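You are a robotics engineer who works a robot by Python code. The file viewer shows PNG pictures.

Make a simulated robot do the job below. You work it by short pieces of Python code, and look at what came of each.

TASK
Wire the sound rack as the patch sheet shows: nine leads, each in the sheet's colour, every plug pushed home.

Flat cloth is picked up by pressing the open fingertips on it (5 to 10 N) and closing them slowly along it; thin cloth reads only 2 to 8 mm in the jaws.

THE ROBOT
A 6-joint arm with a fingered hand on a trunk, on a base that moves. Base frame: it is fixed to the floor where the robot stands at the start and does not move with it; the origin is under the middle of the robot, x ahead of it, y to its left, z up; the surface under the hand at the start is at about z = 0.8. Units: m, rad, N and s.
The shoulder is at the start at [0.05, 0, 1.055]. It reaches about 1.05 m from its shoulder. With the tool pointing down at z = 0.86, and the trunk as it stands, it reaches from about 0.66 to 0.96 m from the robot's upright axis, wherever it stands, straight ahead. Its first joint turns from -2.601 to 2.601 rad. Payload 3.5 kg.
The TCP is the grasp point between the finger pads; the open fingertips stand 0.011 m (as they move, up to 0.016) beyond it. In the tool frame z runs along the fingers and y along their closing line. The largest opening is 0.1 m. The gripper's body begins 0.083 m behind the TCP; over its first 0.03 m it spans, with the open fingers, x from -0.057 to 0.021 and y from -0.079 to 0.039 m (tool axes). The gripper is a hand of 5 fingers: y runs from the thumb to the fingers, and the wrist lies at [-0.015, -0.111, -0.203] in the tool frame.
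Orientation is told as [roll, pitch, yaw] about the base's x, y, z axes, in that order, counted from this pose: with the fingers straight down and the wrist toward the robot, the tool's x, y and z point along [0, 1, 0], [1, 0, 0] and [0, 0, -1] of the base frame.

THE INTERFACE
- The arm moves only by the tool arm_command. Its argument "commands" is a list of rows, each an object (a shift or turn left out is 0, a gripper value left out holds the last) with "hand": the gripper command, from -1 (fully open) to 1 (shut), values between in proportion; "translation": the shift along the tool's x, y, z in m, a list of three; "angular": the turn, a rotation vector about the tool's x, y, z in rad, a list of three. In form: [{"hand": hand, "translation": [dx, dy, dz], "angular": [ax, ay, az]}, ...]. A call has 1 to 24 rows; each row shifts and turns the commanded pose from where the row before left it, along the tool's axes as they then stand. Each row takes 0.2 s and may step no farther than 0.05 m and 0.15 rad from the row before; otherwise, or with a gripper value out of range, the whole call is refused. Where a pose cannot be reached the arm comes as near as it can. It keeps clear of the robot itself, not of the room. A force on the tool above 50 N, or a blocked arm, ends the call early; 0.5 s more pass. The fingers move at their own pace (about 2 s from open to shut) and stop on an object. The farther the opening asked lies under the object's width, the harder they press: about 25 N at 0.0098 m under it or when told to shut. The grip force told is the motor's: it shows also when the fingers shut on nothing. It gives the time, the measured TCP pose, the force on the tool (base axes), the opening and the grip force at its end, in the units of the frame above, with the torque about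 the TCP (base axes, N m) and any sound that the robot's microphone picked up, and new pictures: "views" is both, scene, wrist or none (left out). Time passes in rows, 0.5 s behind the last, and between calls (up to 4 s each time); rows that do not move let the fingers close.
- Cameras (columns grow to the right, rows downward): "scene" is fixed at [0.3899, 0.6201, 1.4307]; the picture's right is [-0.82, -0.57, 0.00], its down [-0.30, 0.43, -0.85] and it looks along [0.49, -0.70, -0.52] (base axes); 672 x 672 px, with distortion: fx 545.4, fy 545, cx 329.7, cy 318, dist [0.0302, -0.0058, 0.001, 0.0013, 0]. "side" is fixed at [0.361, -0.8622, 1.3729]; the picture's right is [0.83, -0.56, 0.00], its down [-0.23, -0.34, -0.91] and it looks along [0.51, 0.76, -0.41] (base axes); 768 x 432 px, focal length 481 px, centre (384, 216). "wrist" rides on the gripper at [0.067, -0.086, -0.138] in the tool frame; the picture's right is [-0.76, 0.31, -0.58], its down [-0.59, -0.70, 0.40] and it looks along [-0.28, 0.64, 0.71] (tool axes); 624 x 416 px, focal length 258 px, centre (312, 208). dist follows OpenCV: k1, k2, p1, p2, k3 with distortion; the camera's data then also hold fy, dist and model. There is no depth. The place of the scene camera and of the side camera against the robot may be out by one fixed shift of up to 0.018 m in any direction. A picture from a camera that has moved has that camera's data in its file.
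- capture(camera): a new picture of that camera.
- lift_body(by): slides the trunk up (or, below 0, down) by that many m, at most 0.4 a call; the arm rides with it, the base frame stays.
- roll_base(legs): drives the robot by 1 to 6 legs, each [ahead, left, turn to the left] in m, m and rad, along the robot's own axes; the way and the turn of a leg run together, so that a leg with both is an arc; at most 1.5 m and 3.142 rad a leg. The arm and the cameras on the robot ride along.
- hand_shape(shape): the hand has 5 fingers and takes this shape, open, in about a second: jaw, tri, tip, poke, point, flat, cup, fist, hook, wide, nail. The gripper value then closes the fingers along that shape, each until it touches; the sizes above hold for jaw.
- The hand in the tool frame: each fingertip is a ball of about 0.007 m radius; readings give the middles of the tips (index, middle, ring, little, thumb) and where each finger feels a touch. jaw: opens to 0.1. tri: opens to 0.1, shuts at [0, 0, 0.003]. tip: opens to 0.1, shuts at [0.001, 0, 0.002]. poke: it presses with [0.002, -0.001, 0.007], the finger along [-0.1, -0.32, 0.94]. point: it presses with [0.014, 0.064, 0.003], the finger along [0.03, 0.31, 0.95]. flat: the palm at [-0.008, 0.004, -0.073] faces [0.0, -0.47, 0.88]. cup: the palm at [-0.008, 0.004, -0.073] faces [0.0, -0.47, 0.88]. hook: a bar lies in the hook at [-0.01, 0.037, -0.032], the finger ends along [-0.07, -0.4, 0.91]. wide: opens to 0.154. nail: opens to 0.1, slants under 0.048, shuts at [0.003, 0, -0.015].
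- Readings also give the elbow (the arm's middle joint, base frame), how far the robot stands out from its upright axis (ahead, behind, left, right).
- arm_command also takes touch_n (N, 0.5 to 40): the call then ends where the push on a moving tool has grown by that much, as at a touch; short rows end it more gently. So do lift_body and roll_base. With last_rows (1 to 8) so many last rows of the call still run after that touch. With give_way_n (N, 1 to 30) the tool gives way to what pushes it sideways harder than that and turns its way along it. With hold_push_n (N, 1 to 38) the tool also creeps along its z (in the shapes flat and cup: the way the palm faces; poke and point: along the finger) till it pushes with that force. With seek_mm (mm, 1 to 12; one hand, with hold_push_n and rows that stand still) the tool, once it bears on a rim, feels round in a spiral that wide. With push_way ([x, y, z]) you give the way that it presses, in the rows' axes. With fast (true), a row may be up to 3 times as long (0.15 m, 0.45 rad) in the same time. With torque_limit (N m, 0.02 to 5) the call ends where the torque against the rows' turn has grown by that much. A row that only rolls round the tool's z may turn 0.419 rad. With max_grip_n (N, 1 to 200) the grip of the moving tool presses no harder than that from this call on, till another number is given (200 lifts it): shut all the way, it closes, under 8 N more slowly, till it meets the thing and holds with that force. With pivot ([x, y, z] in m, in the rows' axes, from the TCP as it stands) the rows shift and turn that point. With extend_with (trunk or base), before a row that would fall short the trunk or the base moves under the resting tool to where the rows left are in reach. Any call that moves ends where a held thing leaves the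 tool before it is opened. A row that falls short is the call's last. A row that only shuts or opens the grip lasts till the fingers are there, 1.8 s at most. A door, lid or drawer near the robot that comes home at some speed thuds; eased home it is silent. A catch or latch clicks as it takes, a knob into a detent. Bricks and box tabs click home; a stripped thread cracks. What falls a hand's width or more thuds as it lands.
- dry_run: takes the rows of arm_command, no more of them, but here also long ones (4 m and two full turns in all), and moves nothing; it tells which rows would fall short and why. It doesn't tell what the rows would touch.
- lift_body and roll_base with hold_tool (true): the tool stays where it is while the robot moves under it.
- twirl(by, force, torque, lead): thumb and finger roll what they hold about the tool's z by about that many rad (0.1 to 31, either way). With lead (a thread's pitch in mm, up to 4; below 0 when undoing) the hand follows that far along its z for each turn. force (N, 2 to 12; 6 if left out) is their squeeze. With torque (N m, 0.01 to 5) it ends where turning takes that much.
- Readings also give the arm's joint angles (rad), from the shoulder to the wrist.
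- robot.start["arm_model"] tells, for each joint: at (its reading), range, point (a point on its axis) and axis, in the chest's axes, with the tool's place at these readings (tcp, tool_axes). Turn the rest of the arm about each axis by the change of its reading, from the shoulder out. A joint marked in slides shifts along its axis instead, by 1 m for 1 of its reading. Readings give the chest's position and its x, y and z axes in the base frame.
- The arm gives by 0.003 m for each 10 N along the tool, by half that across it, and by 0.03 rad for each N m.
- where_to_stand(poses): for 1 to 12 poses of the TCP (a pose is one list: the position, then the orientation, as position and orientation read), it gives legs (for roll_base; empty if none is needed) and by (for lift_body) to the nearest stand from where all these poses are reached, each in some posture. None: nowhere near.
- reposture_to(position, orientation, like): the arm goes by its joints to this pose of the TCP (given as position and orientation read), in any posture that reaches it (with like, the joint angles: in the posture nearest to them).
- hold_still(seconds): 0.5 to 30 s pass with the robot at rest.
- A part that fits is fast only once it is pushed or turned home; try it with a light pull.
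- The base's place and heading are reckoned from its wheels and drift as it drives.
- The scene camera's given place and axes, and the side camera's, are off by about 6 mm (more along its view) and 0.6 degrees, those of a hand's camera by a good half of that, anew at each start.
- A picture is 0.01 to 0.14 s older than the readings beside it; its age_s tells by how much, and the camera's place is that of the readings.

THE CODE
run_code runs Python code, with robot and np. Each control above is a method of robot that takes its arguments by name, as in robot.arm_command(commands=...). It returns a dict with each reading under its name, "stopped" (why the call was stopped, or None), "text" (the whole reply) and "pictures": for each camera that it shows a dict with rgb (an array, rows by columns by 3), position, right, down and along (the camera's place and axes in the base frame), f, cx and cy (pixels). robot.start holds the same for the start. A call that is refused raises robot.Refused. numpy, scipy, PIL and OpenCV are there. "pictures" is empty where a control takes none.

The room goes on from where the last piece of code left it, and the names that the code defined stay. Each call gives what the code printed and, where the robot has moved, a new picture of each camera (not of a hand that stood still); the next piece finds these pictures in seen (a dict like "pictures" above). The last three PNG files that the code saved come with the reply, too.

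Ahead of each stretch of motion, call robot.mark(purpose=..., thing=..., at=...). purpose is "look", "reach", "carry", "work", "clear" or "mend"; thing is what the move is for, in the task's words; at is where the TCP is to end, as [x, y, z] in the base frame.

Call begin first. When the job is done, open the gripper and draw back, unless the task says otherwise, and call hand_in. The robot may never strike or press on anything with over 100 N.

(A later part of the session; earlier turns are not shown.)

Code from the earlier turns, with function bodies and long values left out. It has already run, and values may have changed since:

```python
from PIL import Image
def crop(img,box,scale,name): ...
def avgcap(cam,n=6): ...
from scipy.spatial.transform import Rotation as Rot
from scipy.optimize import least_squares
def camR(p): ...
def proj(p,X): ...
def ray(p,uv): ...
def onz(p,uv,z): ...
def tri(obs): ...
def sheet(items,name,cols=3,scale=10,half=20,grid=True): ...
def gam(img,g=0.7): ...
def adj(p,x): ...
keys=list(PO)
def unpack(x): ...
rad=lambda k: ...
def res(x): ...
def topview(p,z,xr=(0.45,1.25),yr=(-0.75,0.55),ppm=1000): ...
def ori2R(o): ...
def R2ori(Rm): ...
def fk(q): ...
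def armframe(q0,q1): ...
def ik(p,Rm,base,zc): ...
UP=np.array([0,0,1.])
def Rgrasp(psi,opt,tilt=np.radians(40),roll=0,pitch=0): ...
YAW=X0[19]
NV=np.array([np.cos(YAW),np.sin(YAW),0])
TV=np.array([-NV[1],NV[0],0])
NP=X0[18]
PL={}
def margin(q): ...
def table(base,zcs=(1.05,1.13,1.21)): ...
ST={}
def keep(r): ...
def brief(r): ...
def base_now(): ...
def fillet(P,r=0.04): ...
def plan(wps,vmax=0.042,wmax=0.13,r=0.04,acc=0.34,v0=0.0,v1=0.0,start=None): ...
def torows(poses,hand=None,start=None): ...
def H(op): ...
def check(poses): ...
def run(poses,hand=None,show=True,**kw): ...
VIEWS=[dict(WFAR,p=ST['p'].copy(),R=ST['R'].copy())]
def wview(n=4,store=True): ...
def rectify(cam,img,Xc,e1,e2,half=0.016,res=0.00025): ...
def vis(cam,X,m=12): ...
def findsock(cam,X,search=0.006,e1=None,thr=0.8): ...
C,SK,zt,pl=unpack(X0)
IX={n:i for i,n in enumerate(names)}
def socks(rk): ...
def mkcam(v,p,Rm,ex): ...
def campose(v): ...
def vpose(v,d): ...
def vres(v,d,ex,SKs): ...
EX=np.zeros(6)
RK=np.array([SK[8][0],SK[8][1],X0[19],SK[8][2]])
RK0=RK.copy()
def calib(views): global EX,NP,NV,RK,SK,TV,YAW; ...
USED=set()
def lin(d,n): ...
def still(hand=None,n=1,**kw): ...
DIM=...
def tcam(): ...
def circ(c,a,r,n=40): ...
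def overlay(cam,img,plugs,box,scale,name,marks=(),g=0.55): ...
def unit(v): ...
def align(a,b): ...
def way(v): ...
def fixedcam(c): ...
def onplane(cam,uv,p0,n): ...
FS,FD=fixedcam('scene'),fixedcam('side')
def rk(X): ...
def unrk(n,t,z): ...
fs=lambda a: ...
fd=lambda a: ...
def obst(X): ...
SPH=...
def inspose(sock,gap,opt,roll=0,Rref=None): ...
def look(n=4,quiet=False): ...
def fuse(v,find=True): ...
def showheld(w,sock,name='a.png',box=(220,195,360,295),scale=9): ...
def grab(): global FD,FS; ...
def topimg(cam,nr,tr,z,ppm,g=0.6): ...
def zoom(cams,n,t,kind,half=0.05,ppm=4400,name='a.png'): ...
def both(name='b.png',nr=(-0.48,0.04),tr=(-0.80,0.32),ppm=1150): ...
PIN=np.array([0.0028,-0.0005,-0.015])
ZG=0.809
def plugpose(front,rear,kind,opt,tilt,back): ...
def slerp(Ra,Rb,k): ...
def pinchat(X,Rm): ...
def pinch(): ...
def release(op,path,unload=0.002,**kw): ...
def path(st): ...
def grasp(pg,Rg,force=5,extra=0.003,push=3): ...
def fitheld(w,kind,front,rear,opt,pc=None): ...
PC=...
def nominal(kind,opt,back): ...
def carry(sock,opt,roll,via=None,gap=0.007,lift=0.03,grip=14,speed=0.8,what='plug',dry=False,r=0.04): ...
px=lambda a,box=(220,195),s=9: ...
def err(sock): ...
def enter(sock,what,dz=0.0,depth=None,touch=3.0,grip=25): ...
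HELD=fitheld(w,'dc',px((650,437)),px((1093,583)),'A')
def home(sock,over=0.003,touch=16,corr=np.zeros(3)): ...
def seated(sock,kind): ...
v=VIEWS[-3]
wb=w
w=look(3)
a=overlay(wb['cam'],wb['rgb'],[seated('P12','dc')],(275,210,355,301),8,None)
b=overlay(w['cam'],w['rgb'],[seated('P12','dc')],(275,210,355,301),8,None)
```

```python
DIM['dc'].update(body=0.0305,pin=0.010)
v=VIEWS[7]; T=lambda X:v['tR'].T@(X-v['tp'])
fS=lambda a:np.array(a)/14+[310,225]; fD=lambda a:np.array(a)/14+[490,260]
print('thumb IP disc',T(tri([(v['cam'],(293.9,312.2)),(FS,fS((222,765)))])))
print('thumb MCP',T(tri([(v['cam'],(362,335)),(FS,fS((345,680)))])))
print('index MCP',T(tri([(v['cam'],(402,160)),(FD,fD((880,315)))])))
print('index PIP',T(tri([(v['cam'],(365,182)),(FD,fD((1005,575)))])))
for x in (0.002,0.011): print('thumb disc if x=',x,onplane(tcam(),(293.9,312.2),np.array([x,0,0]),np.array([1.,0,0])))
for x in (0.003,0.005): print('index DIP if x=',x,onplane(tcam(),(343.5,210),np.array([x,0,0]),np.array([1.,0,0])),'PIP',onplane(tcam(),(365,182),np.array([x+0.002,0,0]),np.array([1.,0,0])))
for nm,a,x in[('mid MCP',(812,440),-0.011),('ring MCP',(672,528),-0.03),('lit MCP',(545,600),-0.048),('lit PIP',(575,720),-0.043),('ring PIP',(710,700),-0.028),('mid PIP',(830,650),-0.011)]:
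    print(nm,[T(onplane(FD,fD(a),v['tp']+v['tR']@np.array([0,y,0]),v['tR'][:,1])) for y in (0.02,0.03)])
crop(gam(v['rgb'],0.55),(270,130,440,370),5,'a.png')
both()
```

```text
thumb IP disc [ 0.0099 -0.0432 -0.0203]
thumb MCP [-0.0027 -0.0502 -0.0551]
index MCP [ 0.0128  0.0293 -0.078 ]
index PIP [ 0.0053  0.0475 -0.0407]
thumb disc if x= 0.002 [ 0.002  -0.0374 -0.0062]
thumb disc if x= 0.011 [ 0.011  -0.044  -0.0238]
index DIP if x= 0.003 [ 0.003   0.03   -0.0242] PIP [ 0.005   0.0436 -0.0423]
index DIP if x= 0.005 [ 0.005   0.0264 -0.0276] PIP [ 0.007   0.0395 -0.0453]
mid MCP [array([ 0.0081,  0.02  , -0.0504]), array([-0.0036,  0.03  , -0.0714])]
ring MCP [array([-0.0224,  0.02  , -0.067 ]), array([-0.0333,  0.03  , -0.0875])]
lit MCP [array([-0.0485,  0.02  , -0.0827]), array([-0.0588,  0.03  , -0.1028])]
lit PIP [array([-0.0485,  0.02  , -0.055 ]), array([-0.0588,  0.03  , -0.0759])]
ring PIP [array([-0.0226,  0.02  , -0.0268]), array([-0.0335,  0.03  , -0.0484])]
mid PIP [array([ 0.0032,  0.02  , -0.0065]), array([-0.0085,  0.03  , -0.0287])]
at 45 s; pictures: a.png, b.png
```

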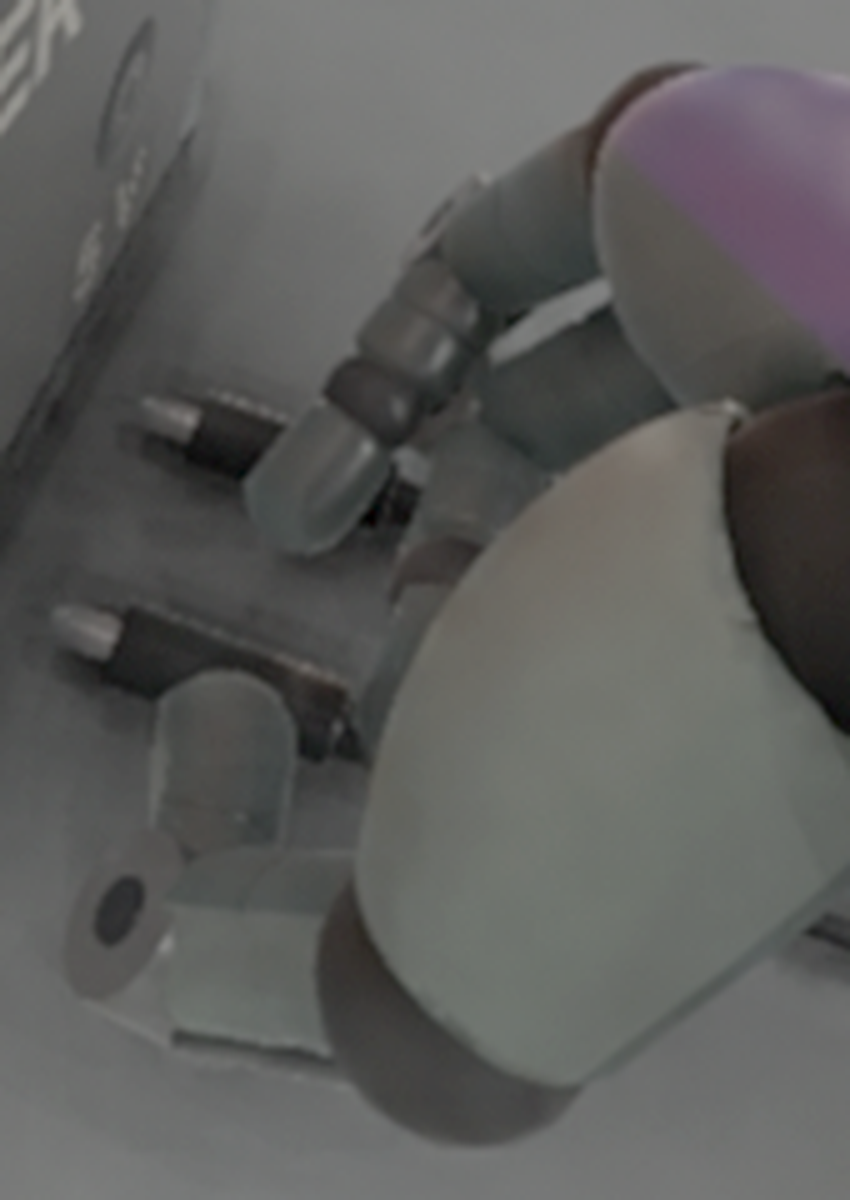

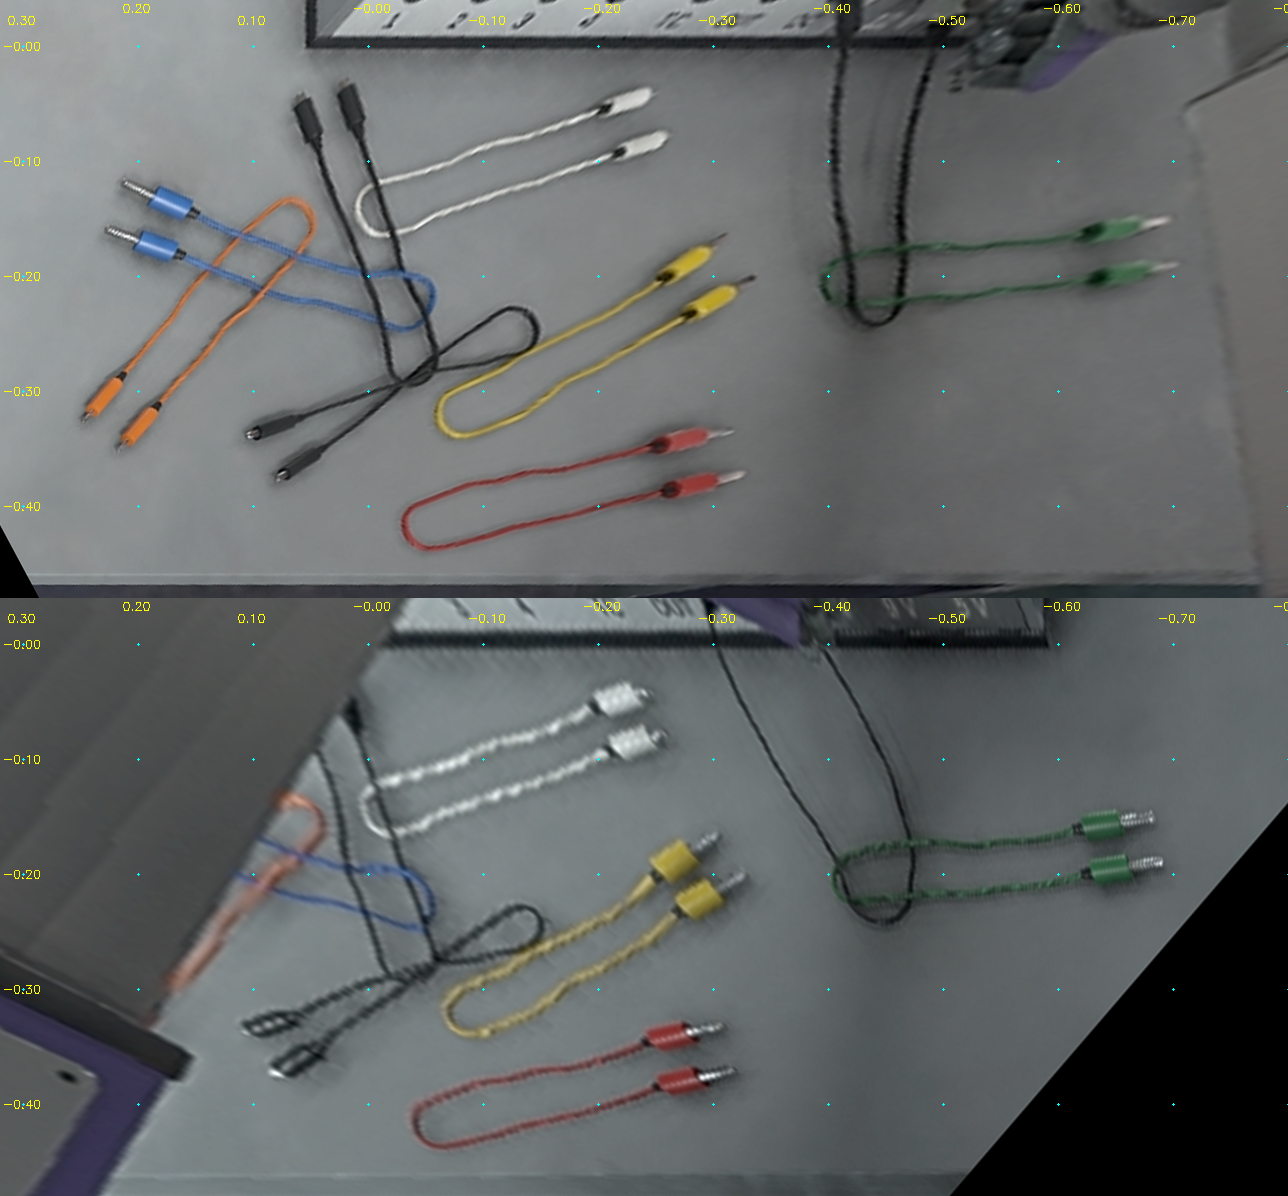

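```python
SPH=[s for s in SPH if s[2] not in('thumbip','idxdip','idxpip','litp','ringp','midp','idxp','thumbk','idxk','litk')]+[((0.001,-0.043,-0.022),0.010,'thumbip'),((0.003,0.031,-0.024),0.007,'idxdip'),((0.005,0.045,-0.042),0.009,'idxpip'),((-0.045,0.017,-0.049),0.009,'litp'),((-0.028,0.025,-0.039),0.009,'ringp'),((-0.011,0.032,-0.035),0.009,'midp'),((-0.003,-0.05,-0.055),0.013,'thumbk'),((0.013,0.029,-0.078),0.011,'idxk'),((-0.048,0.02,-0.082),0.010,'litk')]
W0=dict(C['wrist']); Rz=Rot.from_euler('z',RK[2]-RK0[2]).as_matrix(); W0['position']=Rz@(W0['position']-RK0[[0,1,3]])+RK[[0,1,3]]; W0['right'],W0['down'],W0['along']=camR(C['wrist'])@Rz.T
zoom([VIEWS[0]['cam'],FS,FD],-0.205,-0.29,'jack',half=0.06,ppm=3700)
for k,q in zip(keys,pl):
    X=[rk(Rz@(np.r_[a,0.81]-RK0[[0,1,3]])+RK[[0,1,3]])[:2] for a in q]; v_=X[0]-X[1]; print(k,X[0],X[1],'%.1f'%np.degrees(np.arctan2(v_[1],v_[0])))
```

```text
blue1 [-0.1193  0.2153] [-0.1499  0.1505] 64.7
blue2 [-0.1603  0.2304] [-0.1857  0.1626] 69.4
orange1 [-0.3278  0.2496] [-0.2856  0.2127] 138.9
orange2 [-0.3531  0.2187] [-0.3112  0.1817] 138.5
blackB1 [-0.3396  0.1055] [-0.3229  0.0568] 109.0
blackB2 [-0.3774  0.0801] [-0.3492  0.0386] 124.2
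blackA1 [-0.0302  0.0228] [-0.08    0.0069] 17.8
blackA2 [-0.0432  0.0611] [-0.0911  0.0436] 20.1
white1 [-0.0419 -0.2478] [-0.0586 -0.1976] -71.6
white2 [-0.0796 -0.2606] [-0.0963 -0.2109] -71.4
yellow1 [-0.1667 -0.3079] [-0.2067 -0.251 ] -55.0
yellow2 [-0.2025 -0.3303] [-0.2382 -0.2709] -59.0
red1 [-0.3345 -0.312 ] [-0.3505 -0.2428] -77.0
red2 [-0.3719 -0.3215] [-0.3891 -0.252 ] -76.0
green1 [-0.1459 -0.6843] [-0.172 -0.618] -68.6
green2 [-0.1852 -0.6978] [-0.2063 -0.6308] -72.6
blackC1 [-0.0129 -0.5264] [-0.0651 -0.527 ] 0.6
blackC2 [-0.0142 -0.4863] [-0.0658 -0.4863] -0.0
at 45 s; pictures: a.png
```

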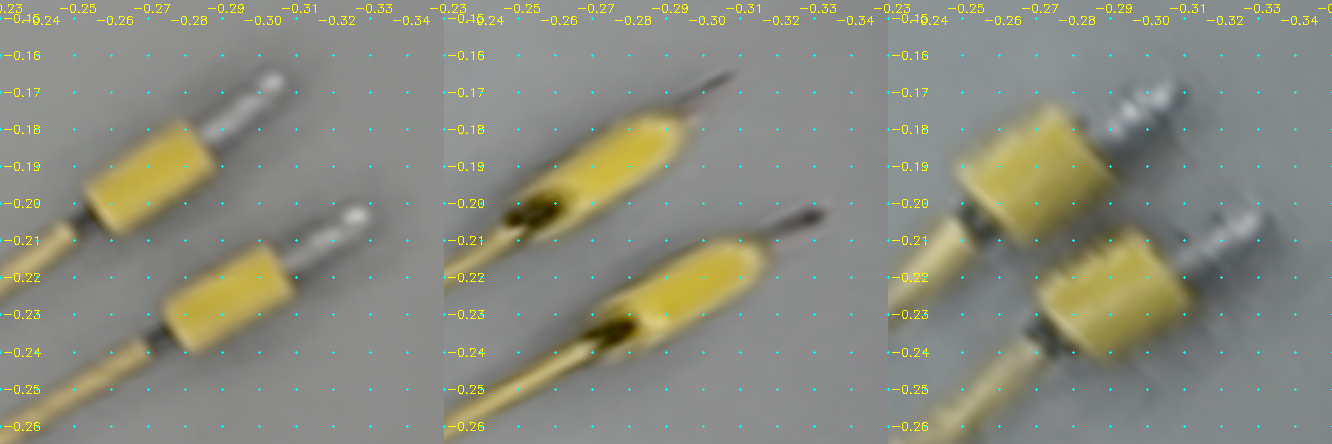

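```python
TILT=np.radians(26); DIM['jack']['body']=0.033
pg,Rg=plugpose((-0.1835,-0.2855),(-0.2022,-0.2585),'jack','A',TILT,0.021)
def topick(pg,Rg,hover=0.016,up=0.045,back=0.03,high=0.07,via=()):
    def path(st):
        ps=plan([(st[0]+up*UP-back*NV,st[1],0.6)]+list(via)+[(pg+high*UP,Rg),(pg+hover*UP,Rg,0.6)],start=st,r=0.05); return ps
    return path
def test(ps):
    check(ps); k=int(np.ceil(len(ps)/24)); q=ps[::-1][::k][::-1]; t=robot.dry_run(commands=torows(q))['text'].split('\nfingertips')[0]; print(t); return t.startswith('every')
path=topick(pg,Rg,hover=0.02)
test(path((ST['p'],ST['R']))+[(pg-0.002*UP,Rg)])
H0=HELD; HELD=nominal('jack','A',0.021)
for s_ in ('R2','R1','R3','HERO','BOOM','BOSS'): print(s_,end=' '); check([inspose(s_,-0.033,'A',0.28)])
HELD=H0
for k in ('red1','green1','blue1','blue2','blackA2','blackB2','orange2'):
    g_,ps_=PL[k]; R_=Rgrasp(ps_,'A',TILT); print(k,end=' '); check([(np.r_[g_[:2],ZG]-R_@PIN,R_)])
```

```text
15 rows; clear {'rack': (0.018, 'thumbip'), 'sheet': (0.027, 'cam'), 'table': (-0.0, 'thumbip')} slide 0.241..0.293 q5 -1.79..-0.91 |q4| 0.70 |q6| 2.81 dq 0.15
every row is in reach
R2 1 rows; clear {'rack': (0.007, 'cam'), 'sheet': (0.007, 'cam'), 'table': (0.043, 'ringp')} slide 0.320..0.320 q5 -1.20..-1.20 |q4| 0.51 |q6| 2.16 dq 0.00
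R1 1 rows; clear {'rack': (0.007, 'cam'), 'sheet': (0.018, 'cam'), 'table': (0.043, 'ringp')} slide 0.335..0.335 q5 -1.23..-1.23 |q4| 0.52 |q6| 2.22 dq 0.00
R3 1 rows; clear {'rack': (0.007, 'cam'), 'sheet': (0.007, 'cam'), 'table': (0.043, 'ringp')} slide 0.308..0.308 q5 -1.16..-1.16 |q4| 0.49 |q6| 2.10 dq 0.00
HERO 1 rows; clear {'rack': (0.013, 'thumbip'), 'sheet': (0.031, 'idxk'), 'table': (0.131, 'ringp')} slide 0.326..0.326 q5 -1.32..-1.32 |q4| 0.50 |q6| 2.16 dq 0.00
BOOM 1 rows; clear {'rack': (0.013, 'thumbip'), 'sheet': (0.031, 'idxk'), 'table': (0.131, 'ringp')} slide 0.288..0.288 q5 -1.18..-1.18 |q4| 0.42 |q6| 1.86 dq 0.00
BOSS 1 rows; clear {'rack': (0.013, 'thumbip'), 'sheet': (0.031, 'idxk'), 'table': (0.131, 'ringp')} slide 0.304..0.304 q5 -1.27..-1.27 |q4| 0.48 |q6| 2.07 dq 0.00
red1 1 rows; clear {'rack': (0.201, 'wrist'), 'sheet': (0.207, 'wrist'), 'table': (0.002, 'thumbip')} slide 0.170..0.170 q5 -1.89..-1.89 |q4| 0.49 |q6| 3.12 dq 0.00
green1 1 rows; clear {'rack': (0.037, 'wrist'), 'sheet': (0.094, 'wrist'), 'table': (0.002, 'thumbip')} slide 0.390..0.390 q5 -1.61..-1.61 |q4| 0.73 |q6| 2.60 dq 0.00
blue1 1 rows; clear {'rack': (0.13, 'idxpip'), 'sheet': (0.208, 'idxk'), 'table': (0.002, 'thumbip')} slide 0.224..0.224 q5 -0.63..-0.63 |q4| 0.47 |q6| 1.37 dq 0.00
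blue2 1 rows; clear {'rack': (0.168, 'idxpip'), 'sheet': (0.238, 'idxk'), 'table': (0.002, 'thumbip')} slide 0.196..0.196 q5 -0.60..-0.60 |q4| 0.43 |q6| 1.29 dq 0.00
blackA2 1 rows; clear {'rack': (0.054, 'idxpip'), 'sheet': (0.143, 'cam'), 'table': (0.002, 'thumbip')} slide 0.292..0.292 q5 -1.08..-1.08 |q4| 0.79 |q6| 2.09 dq 0.00
blackB2 1 rows; clear {'rack': (0.296, 'litk'), 'sheet': (0.337, 'litk'), 'table': (0.002, 'thumbip')} slide 0.046..0.046 q5 -0.87..-0.87 |q4| 0.81 |q6| 0.67 dq 0.00
orange2 1 rows; clear {'rack': (0.271, 'wrist'), 'sheet': (0.278, 'wrist'), 'table': (0.002, 'thumbip')} slide 0.148..0.148 q5 -0.95..-0.95 |q4| 0.79 |q6| 0.66 dq 0.00
at 45 s; pictures: scene, wrist, side
```

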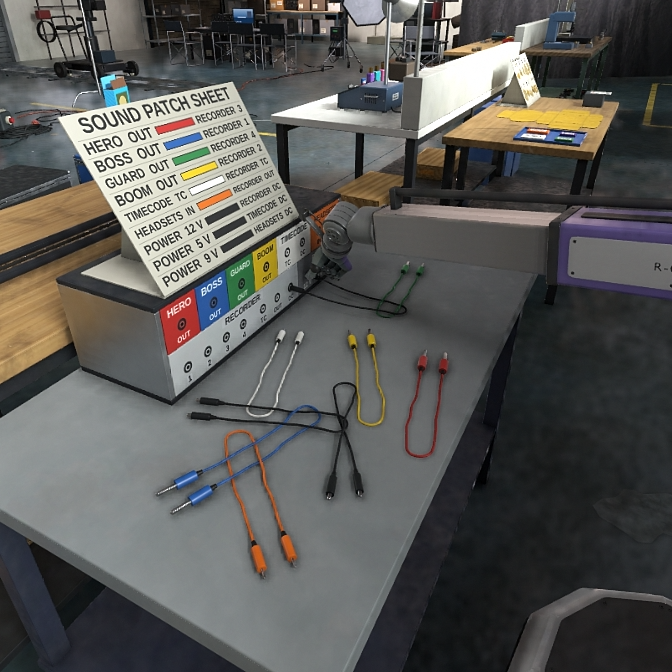

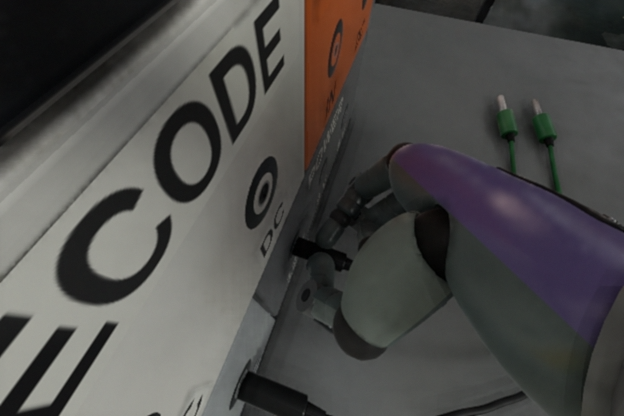

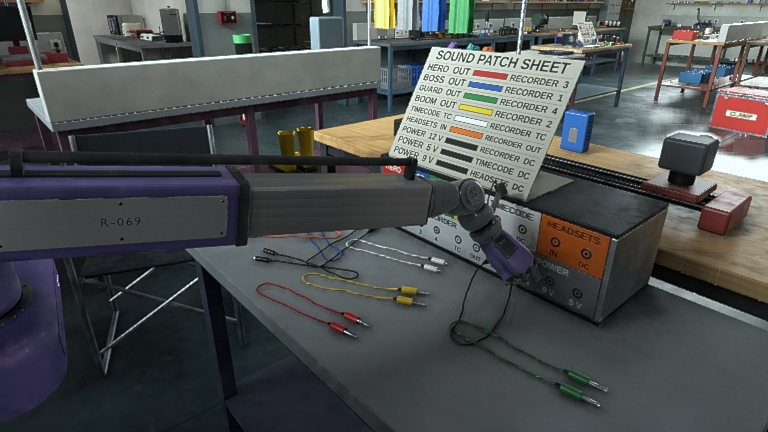

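```python
TILT=np.radians(27)
pg,Rg=plugpose((-0.1835,-0.2855),(-0.2022,-0.2585),'jack','A',TILT,0.021)
robot.mark(purpose="reach",thing="yellow lead's first plug",at=[float(x) for x in pg])
r=release(0.024,topick(pg,Rg,hover=0.02),unload=0.004)
w=look(); P_=rk(pinch()); print(P_); zoom([w['cam']],round(P_[0],2),round(P_[1],2),'jack',half=0.06,ppm=8000)
```

```text
14 rows; clear {'rack': (0.022, 'thumbip'), 'sheet': (0.031, 'cam'), 'table': (0.021, 'thumbip')} slide 0.238..0.289 q5 -1.78..-0.91 |q4| 0.71 |q6| 2.80 dq 0.15
time: 49.5 | position: [0.8981, -0.168, 0.8144] | orientation: [0.472, 0.001, -2.42] | contact_force: [-0.6, 0.4, 1.3] | wrist_torque: [-0.01, 0.01, 0.02] | opening: 0.024 | finger_force: 0.1 | fingertips: [[0.0032, 0.0187, -0.0143], [-0.0093, -0.0116, -0.032], [-0.0244, -0.0167, -0.0407], [-0.0331, -0.0159, -0.0498], [0.0021, -0.0203, -0.0148]] | joint angles: [-0.211, 1.347, 0.0, 0.267, -0.672, -1.747, 2.805] | joints allow a turn about the tool's z of: [0.175, -2.443]
   off target mm [ 6.3 -0.7  0. ]
look: socks [] d [-0.1  1.1 -0.5 -0.3  0.4 -0.1] res []
[-0.1891 -0.2687  0.8285]
at 50 s; pictures: scene, wrist, side, a.png
```

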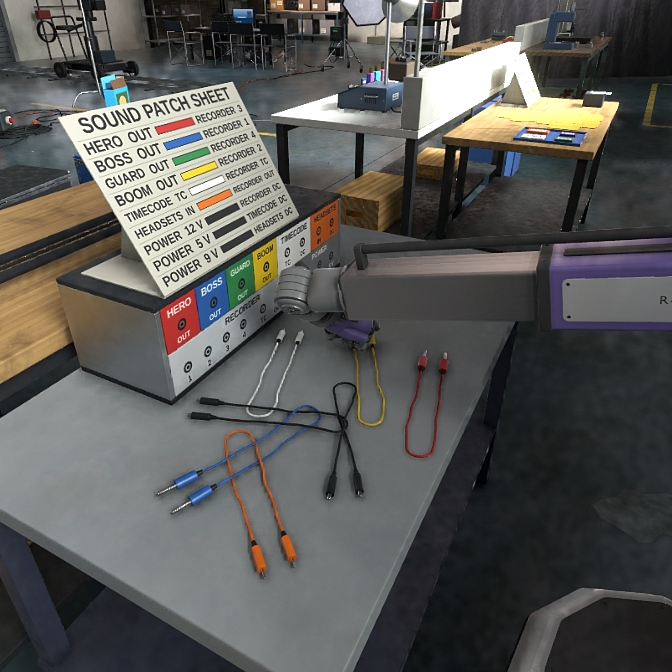

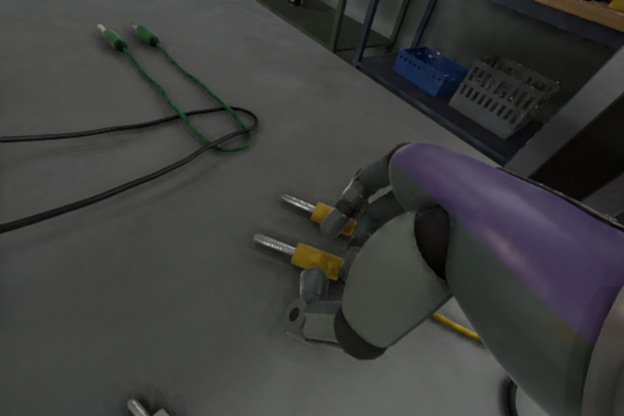

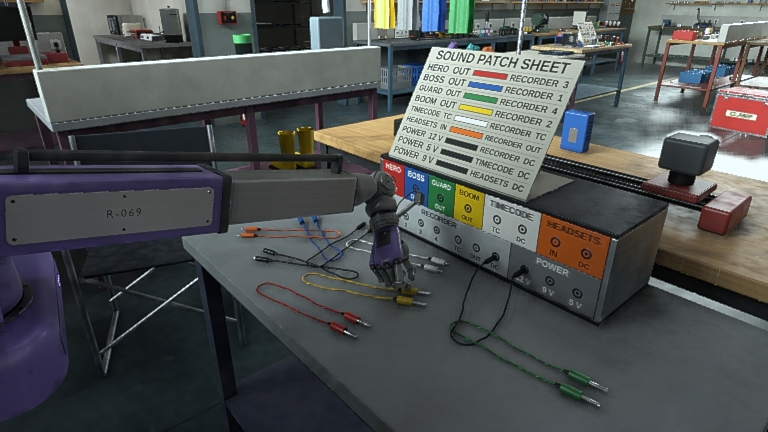

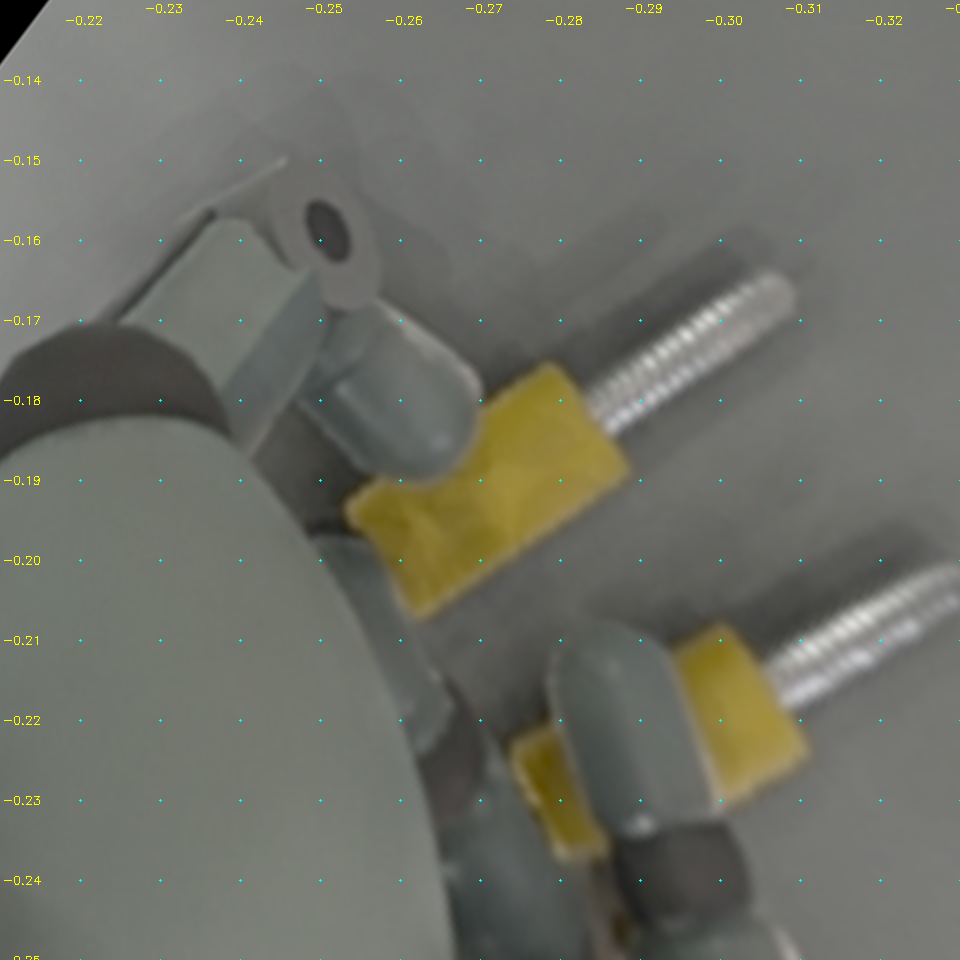

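```python
DIM['jack'].update(body=0.032,rb=0.007)
def grasp(pg,Rg,force=5,extra=0.003,push=3):
    d=pg-ST['p']; d[2]-=extra; lat=np.linalg.norm(d[:2]); n=max(3,int(np.ceil(-d[2]/0.0046)))
    if lat>0.003: zs=np.r_[0.002/-d[2],np.linspace(0.002/-d[2],1,n+1)[1:]]; ks=np.minimum(1,(np.arange(n+1)+1.3)/2)
    else: zs=(np.arange(n)+1)/n; ks=np.minimum(1,(np.arange(n)+1)/2)
    ps=[(ST['p']+np.r_[d[:2]*k,d[2]*z],slerp(ST['R'],Rg,k)) for k,z in zip(ks,zs)]
    r=run(ps,touch_n=3.0,show=False); print('down:',r['position'],r['contact_force'],r.get('touch'),r['stopped'] and r['stopped'][:30])
    w0=look(2,True); P_=rk(pinch()); print('pinch',P_)
    if P_[2]>0.8125: print('HIGH - not closed'); return w0,w0
    r=still(1.0,2,max_grip_n=force,hold_push_n=push,push_way=way(-UP))
    w1=look(3,True); print('pinch',rk(pinch())); return w0,w1
def release(op,path,**kw):
    un=max(0,-np.array(ST['contact_force'])@NV)*0.0003; p0=ST['p']; R_=ST['R']
    ps=path((p0,R_)); check(ps)
    rows=torows([(p0-un*NV,R_)])+[{'hand':H(op)}]+torows(ps,start=(p0,R_))
    for i in range(0,len(rows),24):
        r=keep(robot.arm_command(commands=rows[i:i+24],**kw))
        if r['stopped']: break
    brief(r); print('   off target mm',((ST['p']-ps[-1][0])*1000).round(1)); return r
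def zp(a,c,half=0.06,ppm=8000): return (c[0]+half-a[1]/ppm,c[1]+half-a[0]/ppm)
def show2(vs,box=(240,205,360,290),s=5.6):
    Image.fromarray(np.hstack([overlay(tcam(),v['rgb'],[(HELD['tip'],HELD['ax'],HELD['kind'])],box,s,None) for v in vs])).save('a.png')
c_=(-0.19,-0.27)
pg,Rg=plugpose(zp((590,416),c_),zp((380,564),c_),'jack','A',TILT,0.021)
w0,w=grasp(pg,Rg)
PC['jack']=np.array([0.003,-0.0006,-0.0148]); HELD=nominal('jack','A',0.021); show2((w0,w))
```

```text
down: [0.893, -0.1636, 0.7947] [0.2, 0.1, 2.1] [[-0.0028, 0.0184, -0.007], None, None, None, None] stopped in row 6: the force on
pinch [-0.1936 -0.264   0.81  ]
time: 53.3 | position: [0.8928, -0.1643, 0.7933] | orientation: [0.472, 0.001, -2.411] | contact_force: [0.0, 1.3, 3.0] | mean force: [0.4, 1.71, 3.33] | wrist_torque: [0.01, 0.01, -0.01] | opening: 0.009 | finger_force: 5.1 | fingertips: [[0.0041, 0.0124, -0.0145], [-0.0084, -0.0151, -0.0447], [-0.0231, -0.0194, -0.0517], [-0.0319, -0.0171, -0.0603], [0.0025, -0.0128, -0.0148]] | touch: [[0.0042, 0.007, -0.0159], -, -, -, [0.0034, -0.0082, -0.0136]] | joint angles: [-0.218, 1.319, 0.0, 0.265, -0.67, -1.724, 2.819] | joints allow a turn about the tool's z of: [0.175, -2.443]
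pinch [-0.1943 -0.2649  0.8077]
at 53 s; pictures: scene, wrist, side, a.png
```

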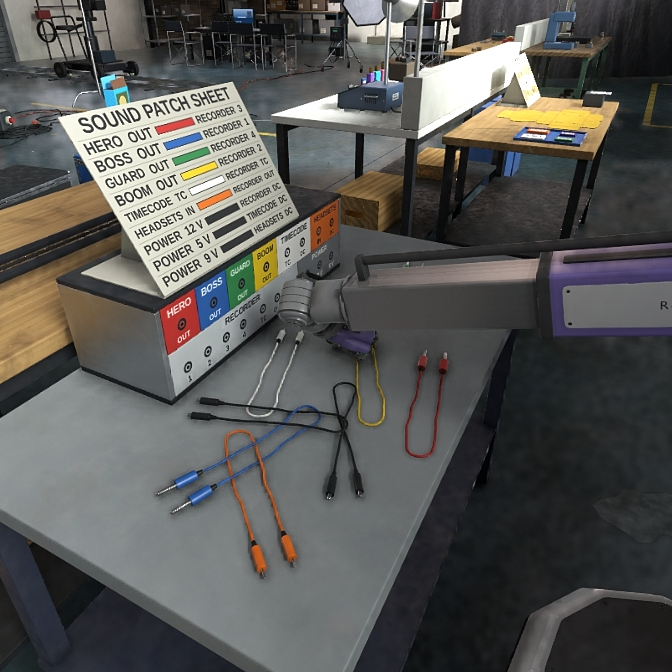

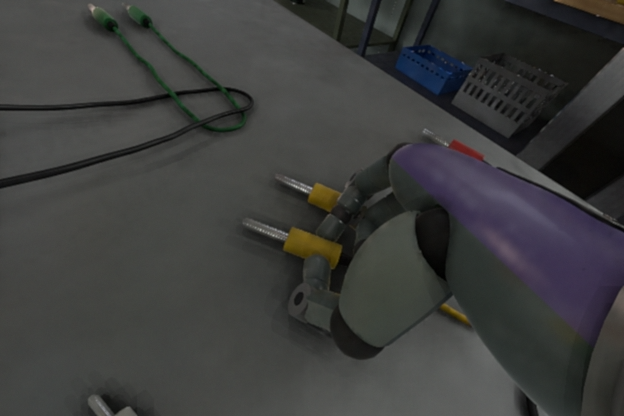

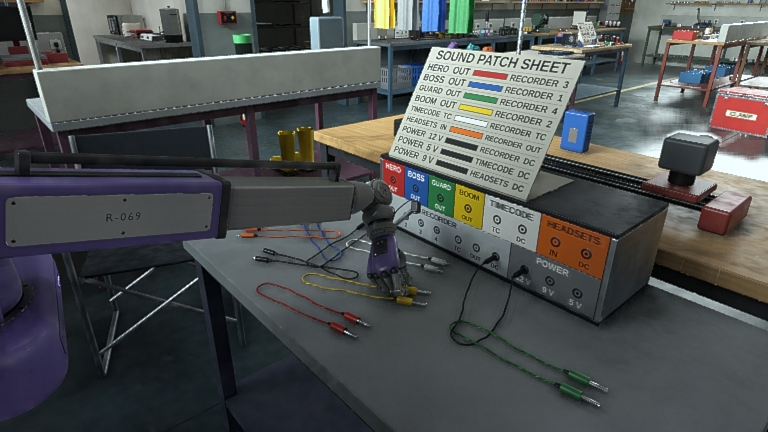

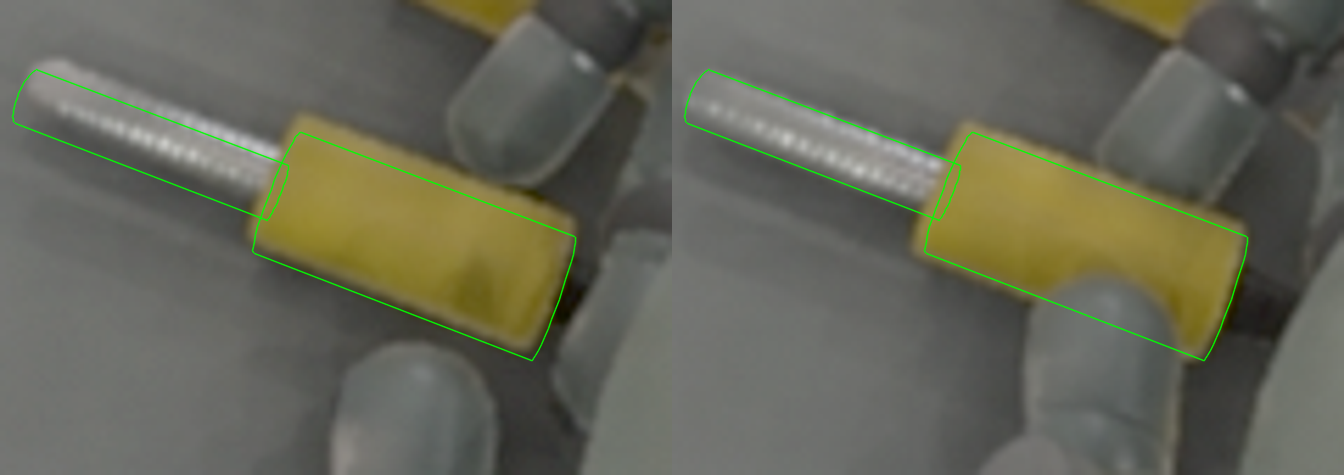

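```python
def calib(views,zrow=0.8515):
    global EX,RK,SK,NV,TV,NP,YAW
    from scipy.sparse import lil_matrix
    def f(x):
        SKs=socks(x[6:10]); r=list(x[:3]/0.005)+list(x[3:6]/0.005)+list((x[6:10]-RK0)/0.02)+[(x[9]-zrow)/0.0002]
        for j,v in enumerate(views): r+=vres(v,x[10+6*j:16+6*j],x[:6],SKs)
        return np.array(r)
    s_=least_squares(f,np.r_[EX,RK,np.concatenate([v.get('d',np.zeros(6)) for v in views])],loss='soft_l1',f_scale=2,x_scale=1e-3,max_nfev=25)
    EX=s_.x[:6]; RK=s_.x[6:10]; SK=socks(RK); YAW=RK[2]; NV=np.array([np.cos(YAW),np.sin(YAW),0]); TV=np.array([-NV[1],NV[0],0]); NP=SK[8]@NV
    print('EX',EX,'RK',RK,'cost',s_.cost)
    for j,v in enumerate(views):
        v['d']=s_.x[10+6*j:16+6*j]; v['tp'],v['tR']=vpose(v,v['d']); v['cam']=mkcam(v,v['tp'],v['tR'],EX)
    return s_
use=[v for v in VIEWS if len(v.get('socks',{}))>=2 or 'tipobs' in v]; print(len(VIEWS),len(use))
sv=(EX.copy(),RK.copy()); calib(use,0.855); calib(use,0.8515)
for v in VIEWS:
    if not any(v is u for u in use):
        s_=least_squares(lambda d:np.array(vres(v,d,EX,SK)),np.zeros(6),x_scale=1e-3); v['d']=s_.x; v['tp'],v['tR']=vpose(v,s_.x); v['cam']=mkcam(v,v['tp'],v['tR'],EX)
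print(np.array([v['d']*1000 for v in use]).round(1))
for i,v in enumerate(VIEWS):
    for s_ in('R_DC','P12'):
        e=rk(v['tp']+v['tR']@PIN)-rk(SK[IX[s_]])
        if np.linalg.norm(e)<0.022: print(i,s_,'pinch-socket',(e*1000).round(1),'axis in tool',v['tR'].T@(SK[IX[s_]]+e[0]*NV-v['tp']))
```

```text
26 17
EX [-0.0003  0.0016  0.0043 -0.0025 -0.0015 -0.0037] RK [1.0517 0.1253 0.1179 0.8549] cost 50.8571914065995
EX [-0.0019  0.0033  0.007  -0.0011 -0.0019 -0.0053] RK [1.0512 0.1239 0.12   0.8516] cost 51.726724599574744
[[ 0.7  0.2 -0.8 -0.9  1.   1.5]
 [-0.8  0.7 -0.3  0.2 -1.3 -1. ]
 [-0.5  0.5 -0.9 -0.9  0.9 -2.2]
 [-1.4 -0.7  0.6 -0.   0.4 -0.5]
 [-1.4 -0.8  0.6  0.7  0.5 -0.8]
 [ 0.3  1.7 -0.4  0.3  2.1 -0.5]
 [ 0.1  1.9 -0.1  0.   1.7 -0.6]
 [ 0.5  0.7  0.3 -0.4  0.3  1.2]
 [-0.  -0.5  0.2 -0.8  0.4  1.4]
 [-0.5  0.5  0.3 -1.5  0.1  1.1]
 [-0.6  0.4 -0.3  0.   0.4  0.4]
 [-0.3  2.   0.6 -1.2 -0.2 -0.1]
 [-1.   0.2 -0.  -0.9 -0.4 -0.9]
 [-0.4  0.1 -0.1  1.  -0.9 -1.9]
 [-1.   1.1  0.1 -0.3  0.5 -2. ]
 [-0.5  0.9  1.7 -0.8  1.3 -2. ]
 [ 0.1  0.6  0.2 -0.5  0.2 -1.5]]
14 R_DC pinch-socket [-15.9  -1.1   5.7] axis in tool [ 0.0002  0.     -0.0099]
15 R_DC pinch-socket [-11.9   0.6   5.7] axis in tool [ 0.0004  0.0017 -0.0103]
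21 P12 pinch-socket [-19.4  -0.1   5. ] axis in tool [ 0.0002  0.0005 -0.0108]
22 P12 pinch-socket [-17.6   0.1   5.6] axis in tool [-0.      0.0009 -0.0104]
at 53 s; pictures: none, as the robot has not moved
```

```python
ZA={'dc':0.806,'mini':0.8065,'jack':0.808}; DIM['jack'].update(body=0.0325,rb=0.0075)
PC['dc']=np.array([0.002,-0.0004,-0.0122]); PC['mini']=np.array([0.0022,-0.0004,-0.0128]); PC['jack']=np.array([0.0033,-0.0004,-0.0148])
w=VIEWS[-1]; ST['p'],ST['R']=w['tp'].copy(),w['tR'].copy()
bx=(240,205)
HELD=fitheld(w,'jack',px((941-672,185),bx,5.6),px((1223-672,290),bx,5.6),'A')
via=lambda pp,Rp:[((ST['p']+pp)/2+0.045*UP-0.015*NV,slerp(ST['R'],Rp,0.55))]
w=carry('R2','A',0.28,via=via,what="yellow lead's plug to RECORDER 2",grip=14,lift=0.04)
showheld(w,'R2',box=(215,190,355,290))
```

```text
fit: pitch -0.7 yaw -0.2 deg, pinch 21.6 mm behind front [-0.8 -0.4  1.   0.4  0.3 -0.5 -0.6 -0.4 -0.1]
18 rows; clear {'rack': (0.01, 'cam'), 'sheet': (0.011, 'cam'), 'table': (0.01, 'thumbip')} slide 0.230..0.311 q5 -1.76..-1.17 |q4| 0.67 |q6| 2.81 dq 0.07
time: 57.0 | position: [1.0039, 0.0656, 0.8376] | orientation: [0.48, 0.279, -1.456] | contact_force: [0.4, -0.8, 0.3] | wrist_torque: [-0.01, -0.03, 0.0] | opening: 0.0068 | finger_force: 13.7 | fingertips: [[0.0044, 0.0113, -0.0152], [-0.0084, -0.0151, -0.0485], [-0.0229, -0.0187, -0.0545], [-0.0318, -0.0175, -0.0616], [0.0025, -0.0128, -0.0148]] | touch: [[0.0043, 0.0058, -0.0142], -, -, -, [0.0034, -0.0086, -0.0126]] | joint angles: [-0.386, 1.414, 0.0, 0.274, -0.529, -1.175, 2.206] | joints allow a turn about the tool's z of: [0.698, -1.396]
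   off target mm [ 0.8 -1.  -0.4] rad [-0.001  0.002 -0.001]
look: socks ['BOSS', 'R1', 'R2', 'R3', 'R4'] d [-1.4  0.4  0.4  1.2  1.3  0.1] res [0.13 0.2  0.37 0.11 0.06]
tip-socket (n,t,z) mm [-7.6 -0.6 -0.1] axis t,z deg [-0.1 -0.2]
tip-socket (n,t,z) mm [-7.6 -0.6 -0.1] axis t,z deg [-0.1 -0.2]
at 57 s; pictures: scene, wrist, side, a.png
```

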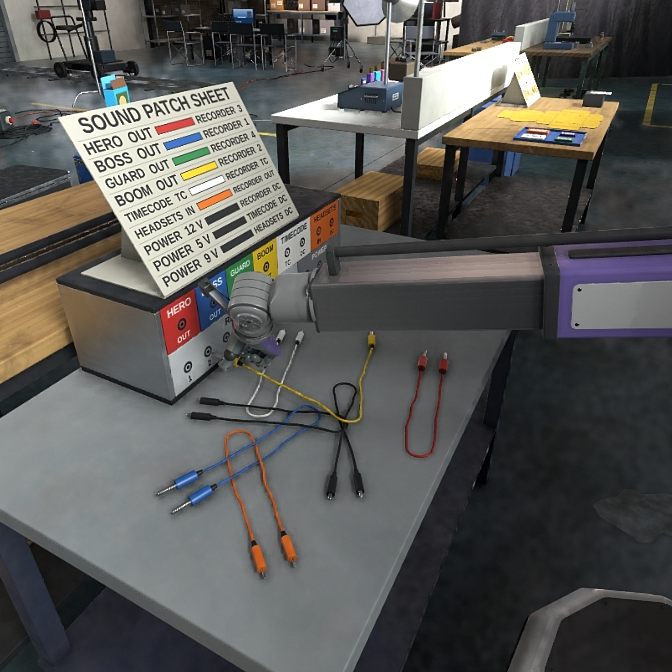

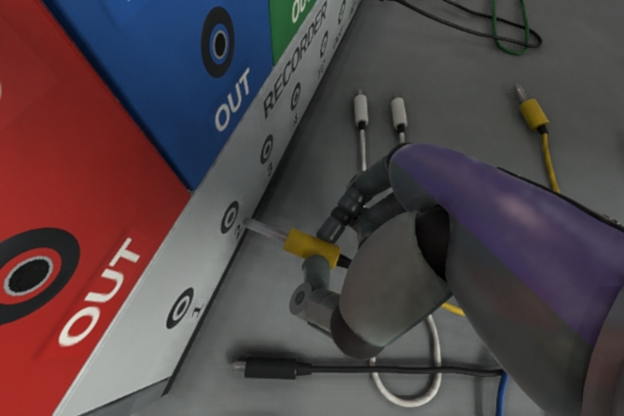

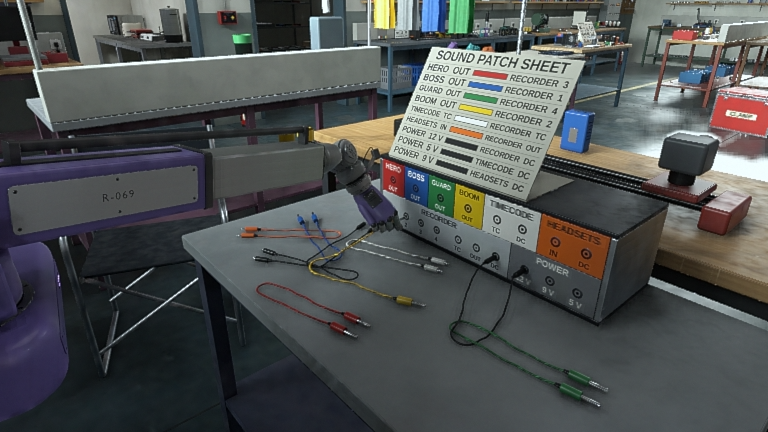

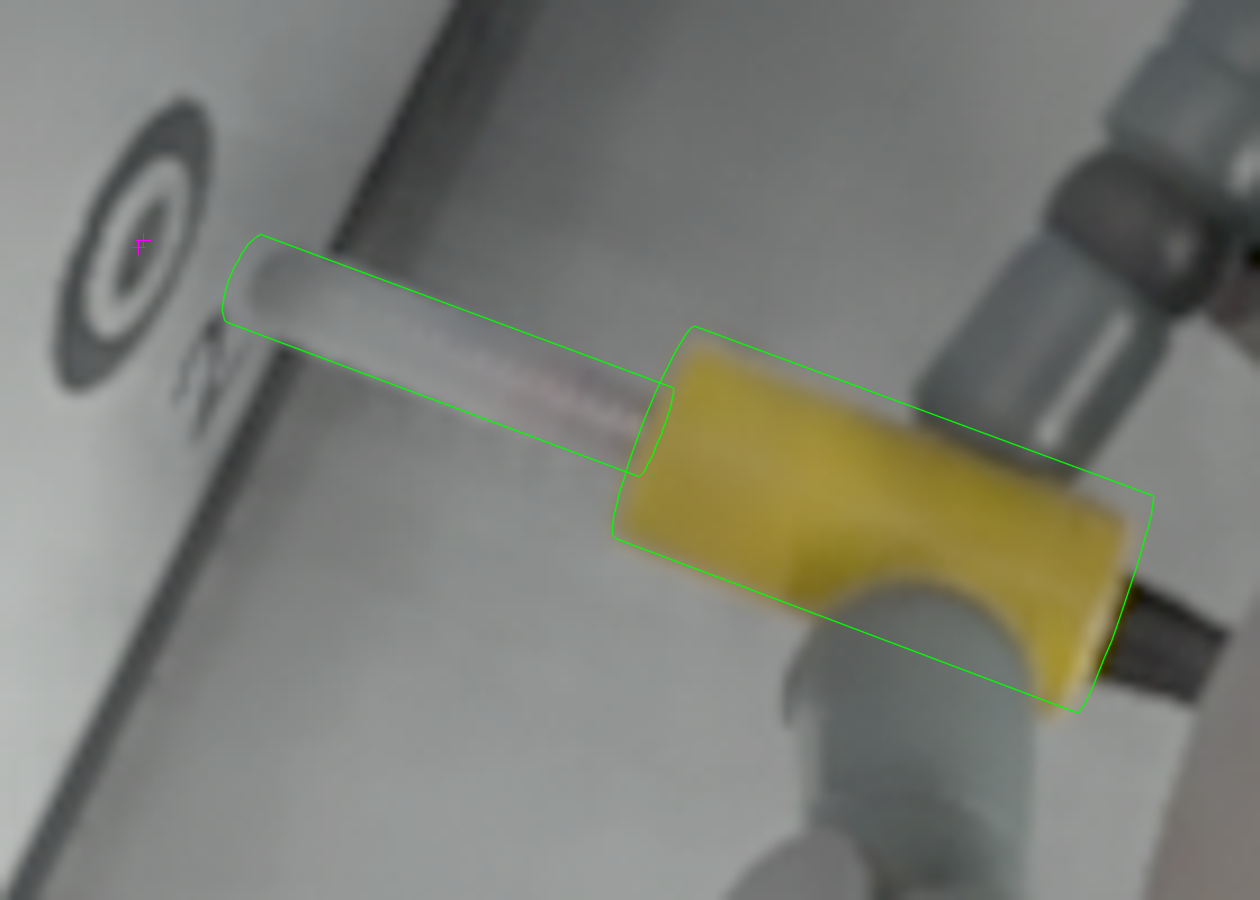

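```python
DIM['jack'].update(body=0.032,pin=0.0295,rb=0.0074)
def fitheld(w,kind,front,rear,opt,pc=None,tip=None,spitch=0.03):
    D=DIM[kind]; cam=tcam(); a0=np.array([np.cos(TILT)*(1 if opt=='A' else -1),0,np.sin(TILT)])
    pc=PC[kind] if pc is None else pc
    def model(x):
        a=Rot.from_rotvec(x[3]*np.array([0,1.,0])+x[4]*np.cross(a0,[0,1,0])).apply(a0); return pc+x[:3],a
    def f(x):
        F,a=model(x); off=(pc-F)-((pc-F)@a)*a; r=[off/0.0008,[x[3]/spitch,x[4]/0.03]]
        if front is not None: r.append((proj(cam,F)[0]-front)/0.35)
        if rear is not None: r.append((proj(cam,F-a*D['body'])[0]-rear)/0.45)
        if tip is not None: r.append((proj(cam,F+a*D['pin'])[0]-tip)/0.45)
        return np.concatenate(r)
    s_=least_squares(f,np.r_[a0*0.018,0,0],x_scale=1e-3); F,a=model(s_.x)
    print('fit: pitch %.1f yaw %.1f deg, pinch %.1f mm behind front'%(np.degrees(s_.x[3]),np.degrees(s_.x[4]),(F-pc)@a*1000),s_.fun.round(1))
    return dict(kind=kind,tip=F+a*D['pin'],ax=a)
def felt():
    t=ST['touch']; return (np.array(t[0])+np.array(t[4]))/2
bx=(215,190)
HELD=fitheld(w,'jack',px((657,443),bx),px((1098,620),bx),'A',pc=felt(),tip=px((246,284),bx)); print(err('R2'))
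w,e,r=enter('R2',"yellow lead's plug into RECORDER 2",depth=0.022,touch=4)
showheld(w,'R2','b.png',box=(215,190,355,290))
```

```text
fit: pitch 1.0 yaw -0.1 deg, pinch 20.3 mm behind front [ 0.1 -0.5 -0.2  0.6 -0.  -1.3  0.1  1.1  0.1  0.5 -0.1]
[-0.0083 -0.0001  0.0009]
time: 58.7 | position: [1.011, 0.0665, 0.8372] | orientation: [0.452, 0.279, -1.451] | contact_force: [-2.3, 0.4, -0.8] | wrist_torque: [0.03, 0.01, 0.0] | opening: 0.005 | finger_force: 24.5 | fingertips: [[0.0037, 0.0102, -0.0145], [-0.0084, -0.0151, -0.0485], [-0.0229, -0.0187, -0.0545], [-0.0318, -0.0175, -0.0616], [0.0032, -0.011, -0.0139]] | touch: [[0.0032, 0.0079, -0.0139], -, -, -, [0.0024, -0.0079, -0.0127]] | joint angles: [-0.379, 1.419, 0.0, 0.284, -0.513, -1.192, 2.171] | joints allow a turn about the tool's z of: [0.524, -1.396] | stopped in row 6: the force on the tool changed by as much as was asked; the commanded pose now lies on the row's line, as far along as the tool got
   off target mm [-21.3  -2.6  -1. ] rad [-0.001  0.001  0.001]
look: socks ['HERO', 'BOSS', 'R1', 'R3'] d [-1.  -0.   0.4  3.3  0.5  1.6] res [0.13 0.17 0.34 0.12]
entered [-0.4  0.2 -0.7]
tip-socket (n,t,z) mm [-0.4  0.2 -0.7] axis t,z deg [ 0.2 -0.1]
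at 59 s; pictures: scene, wrist, side, b.png
```

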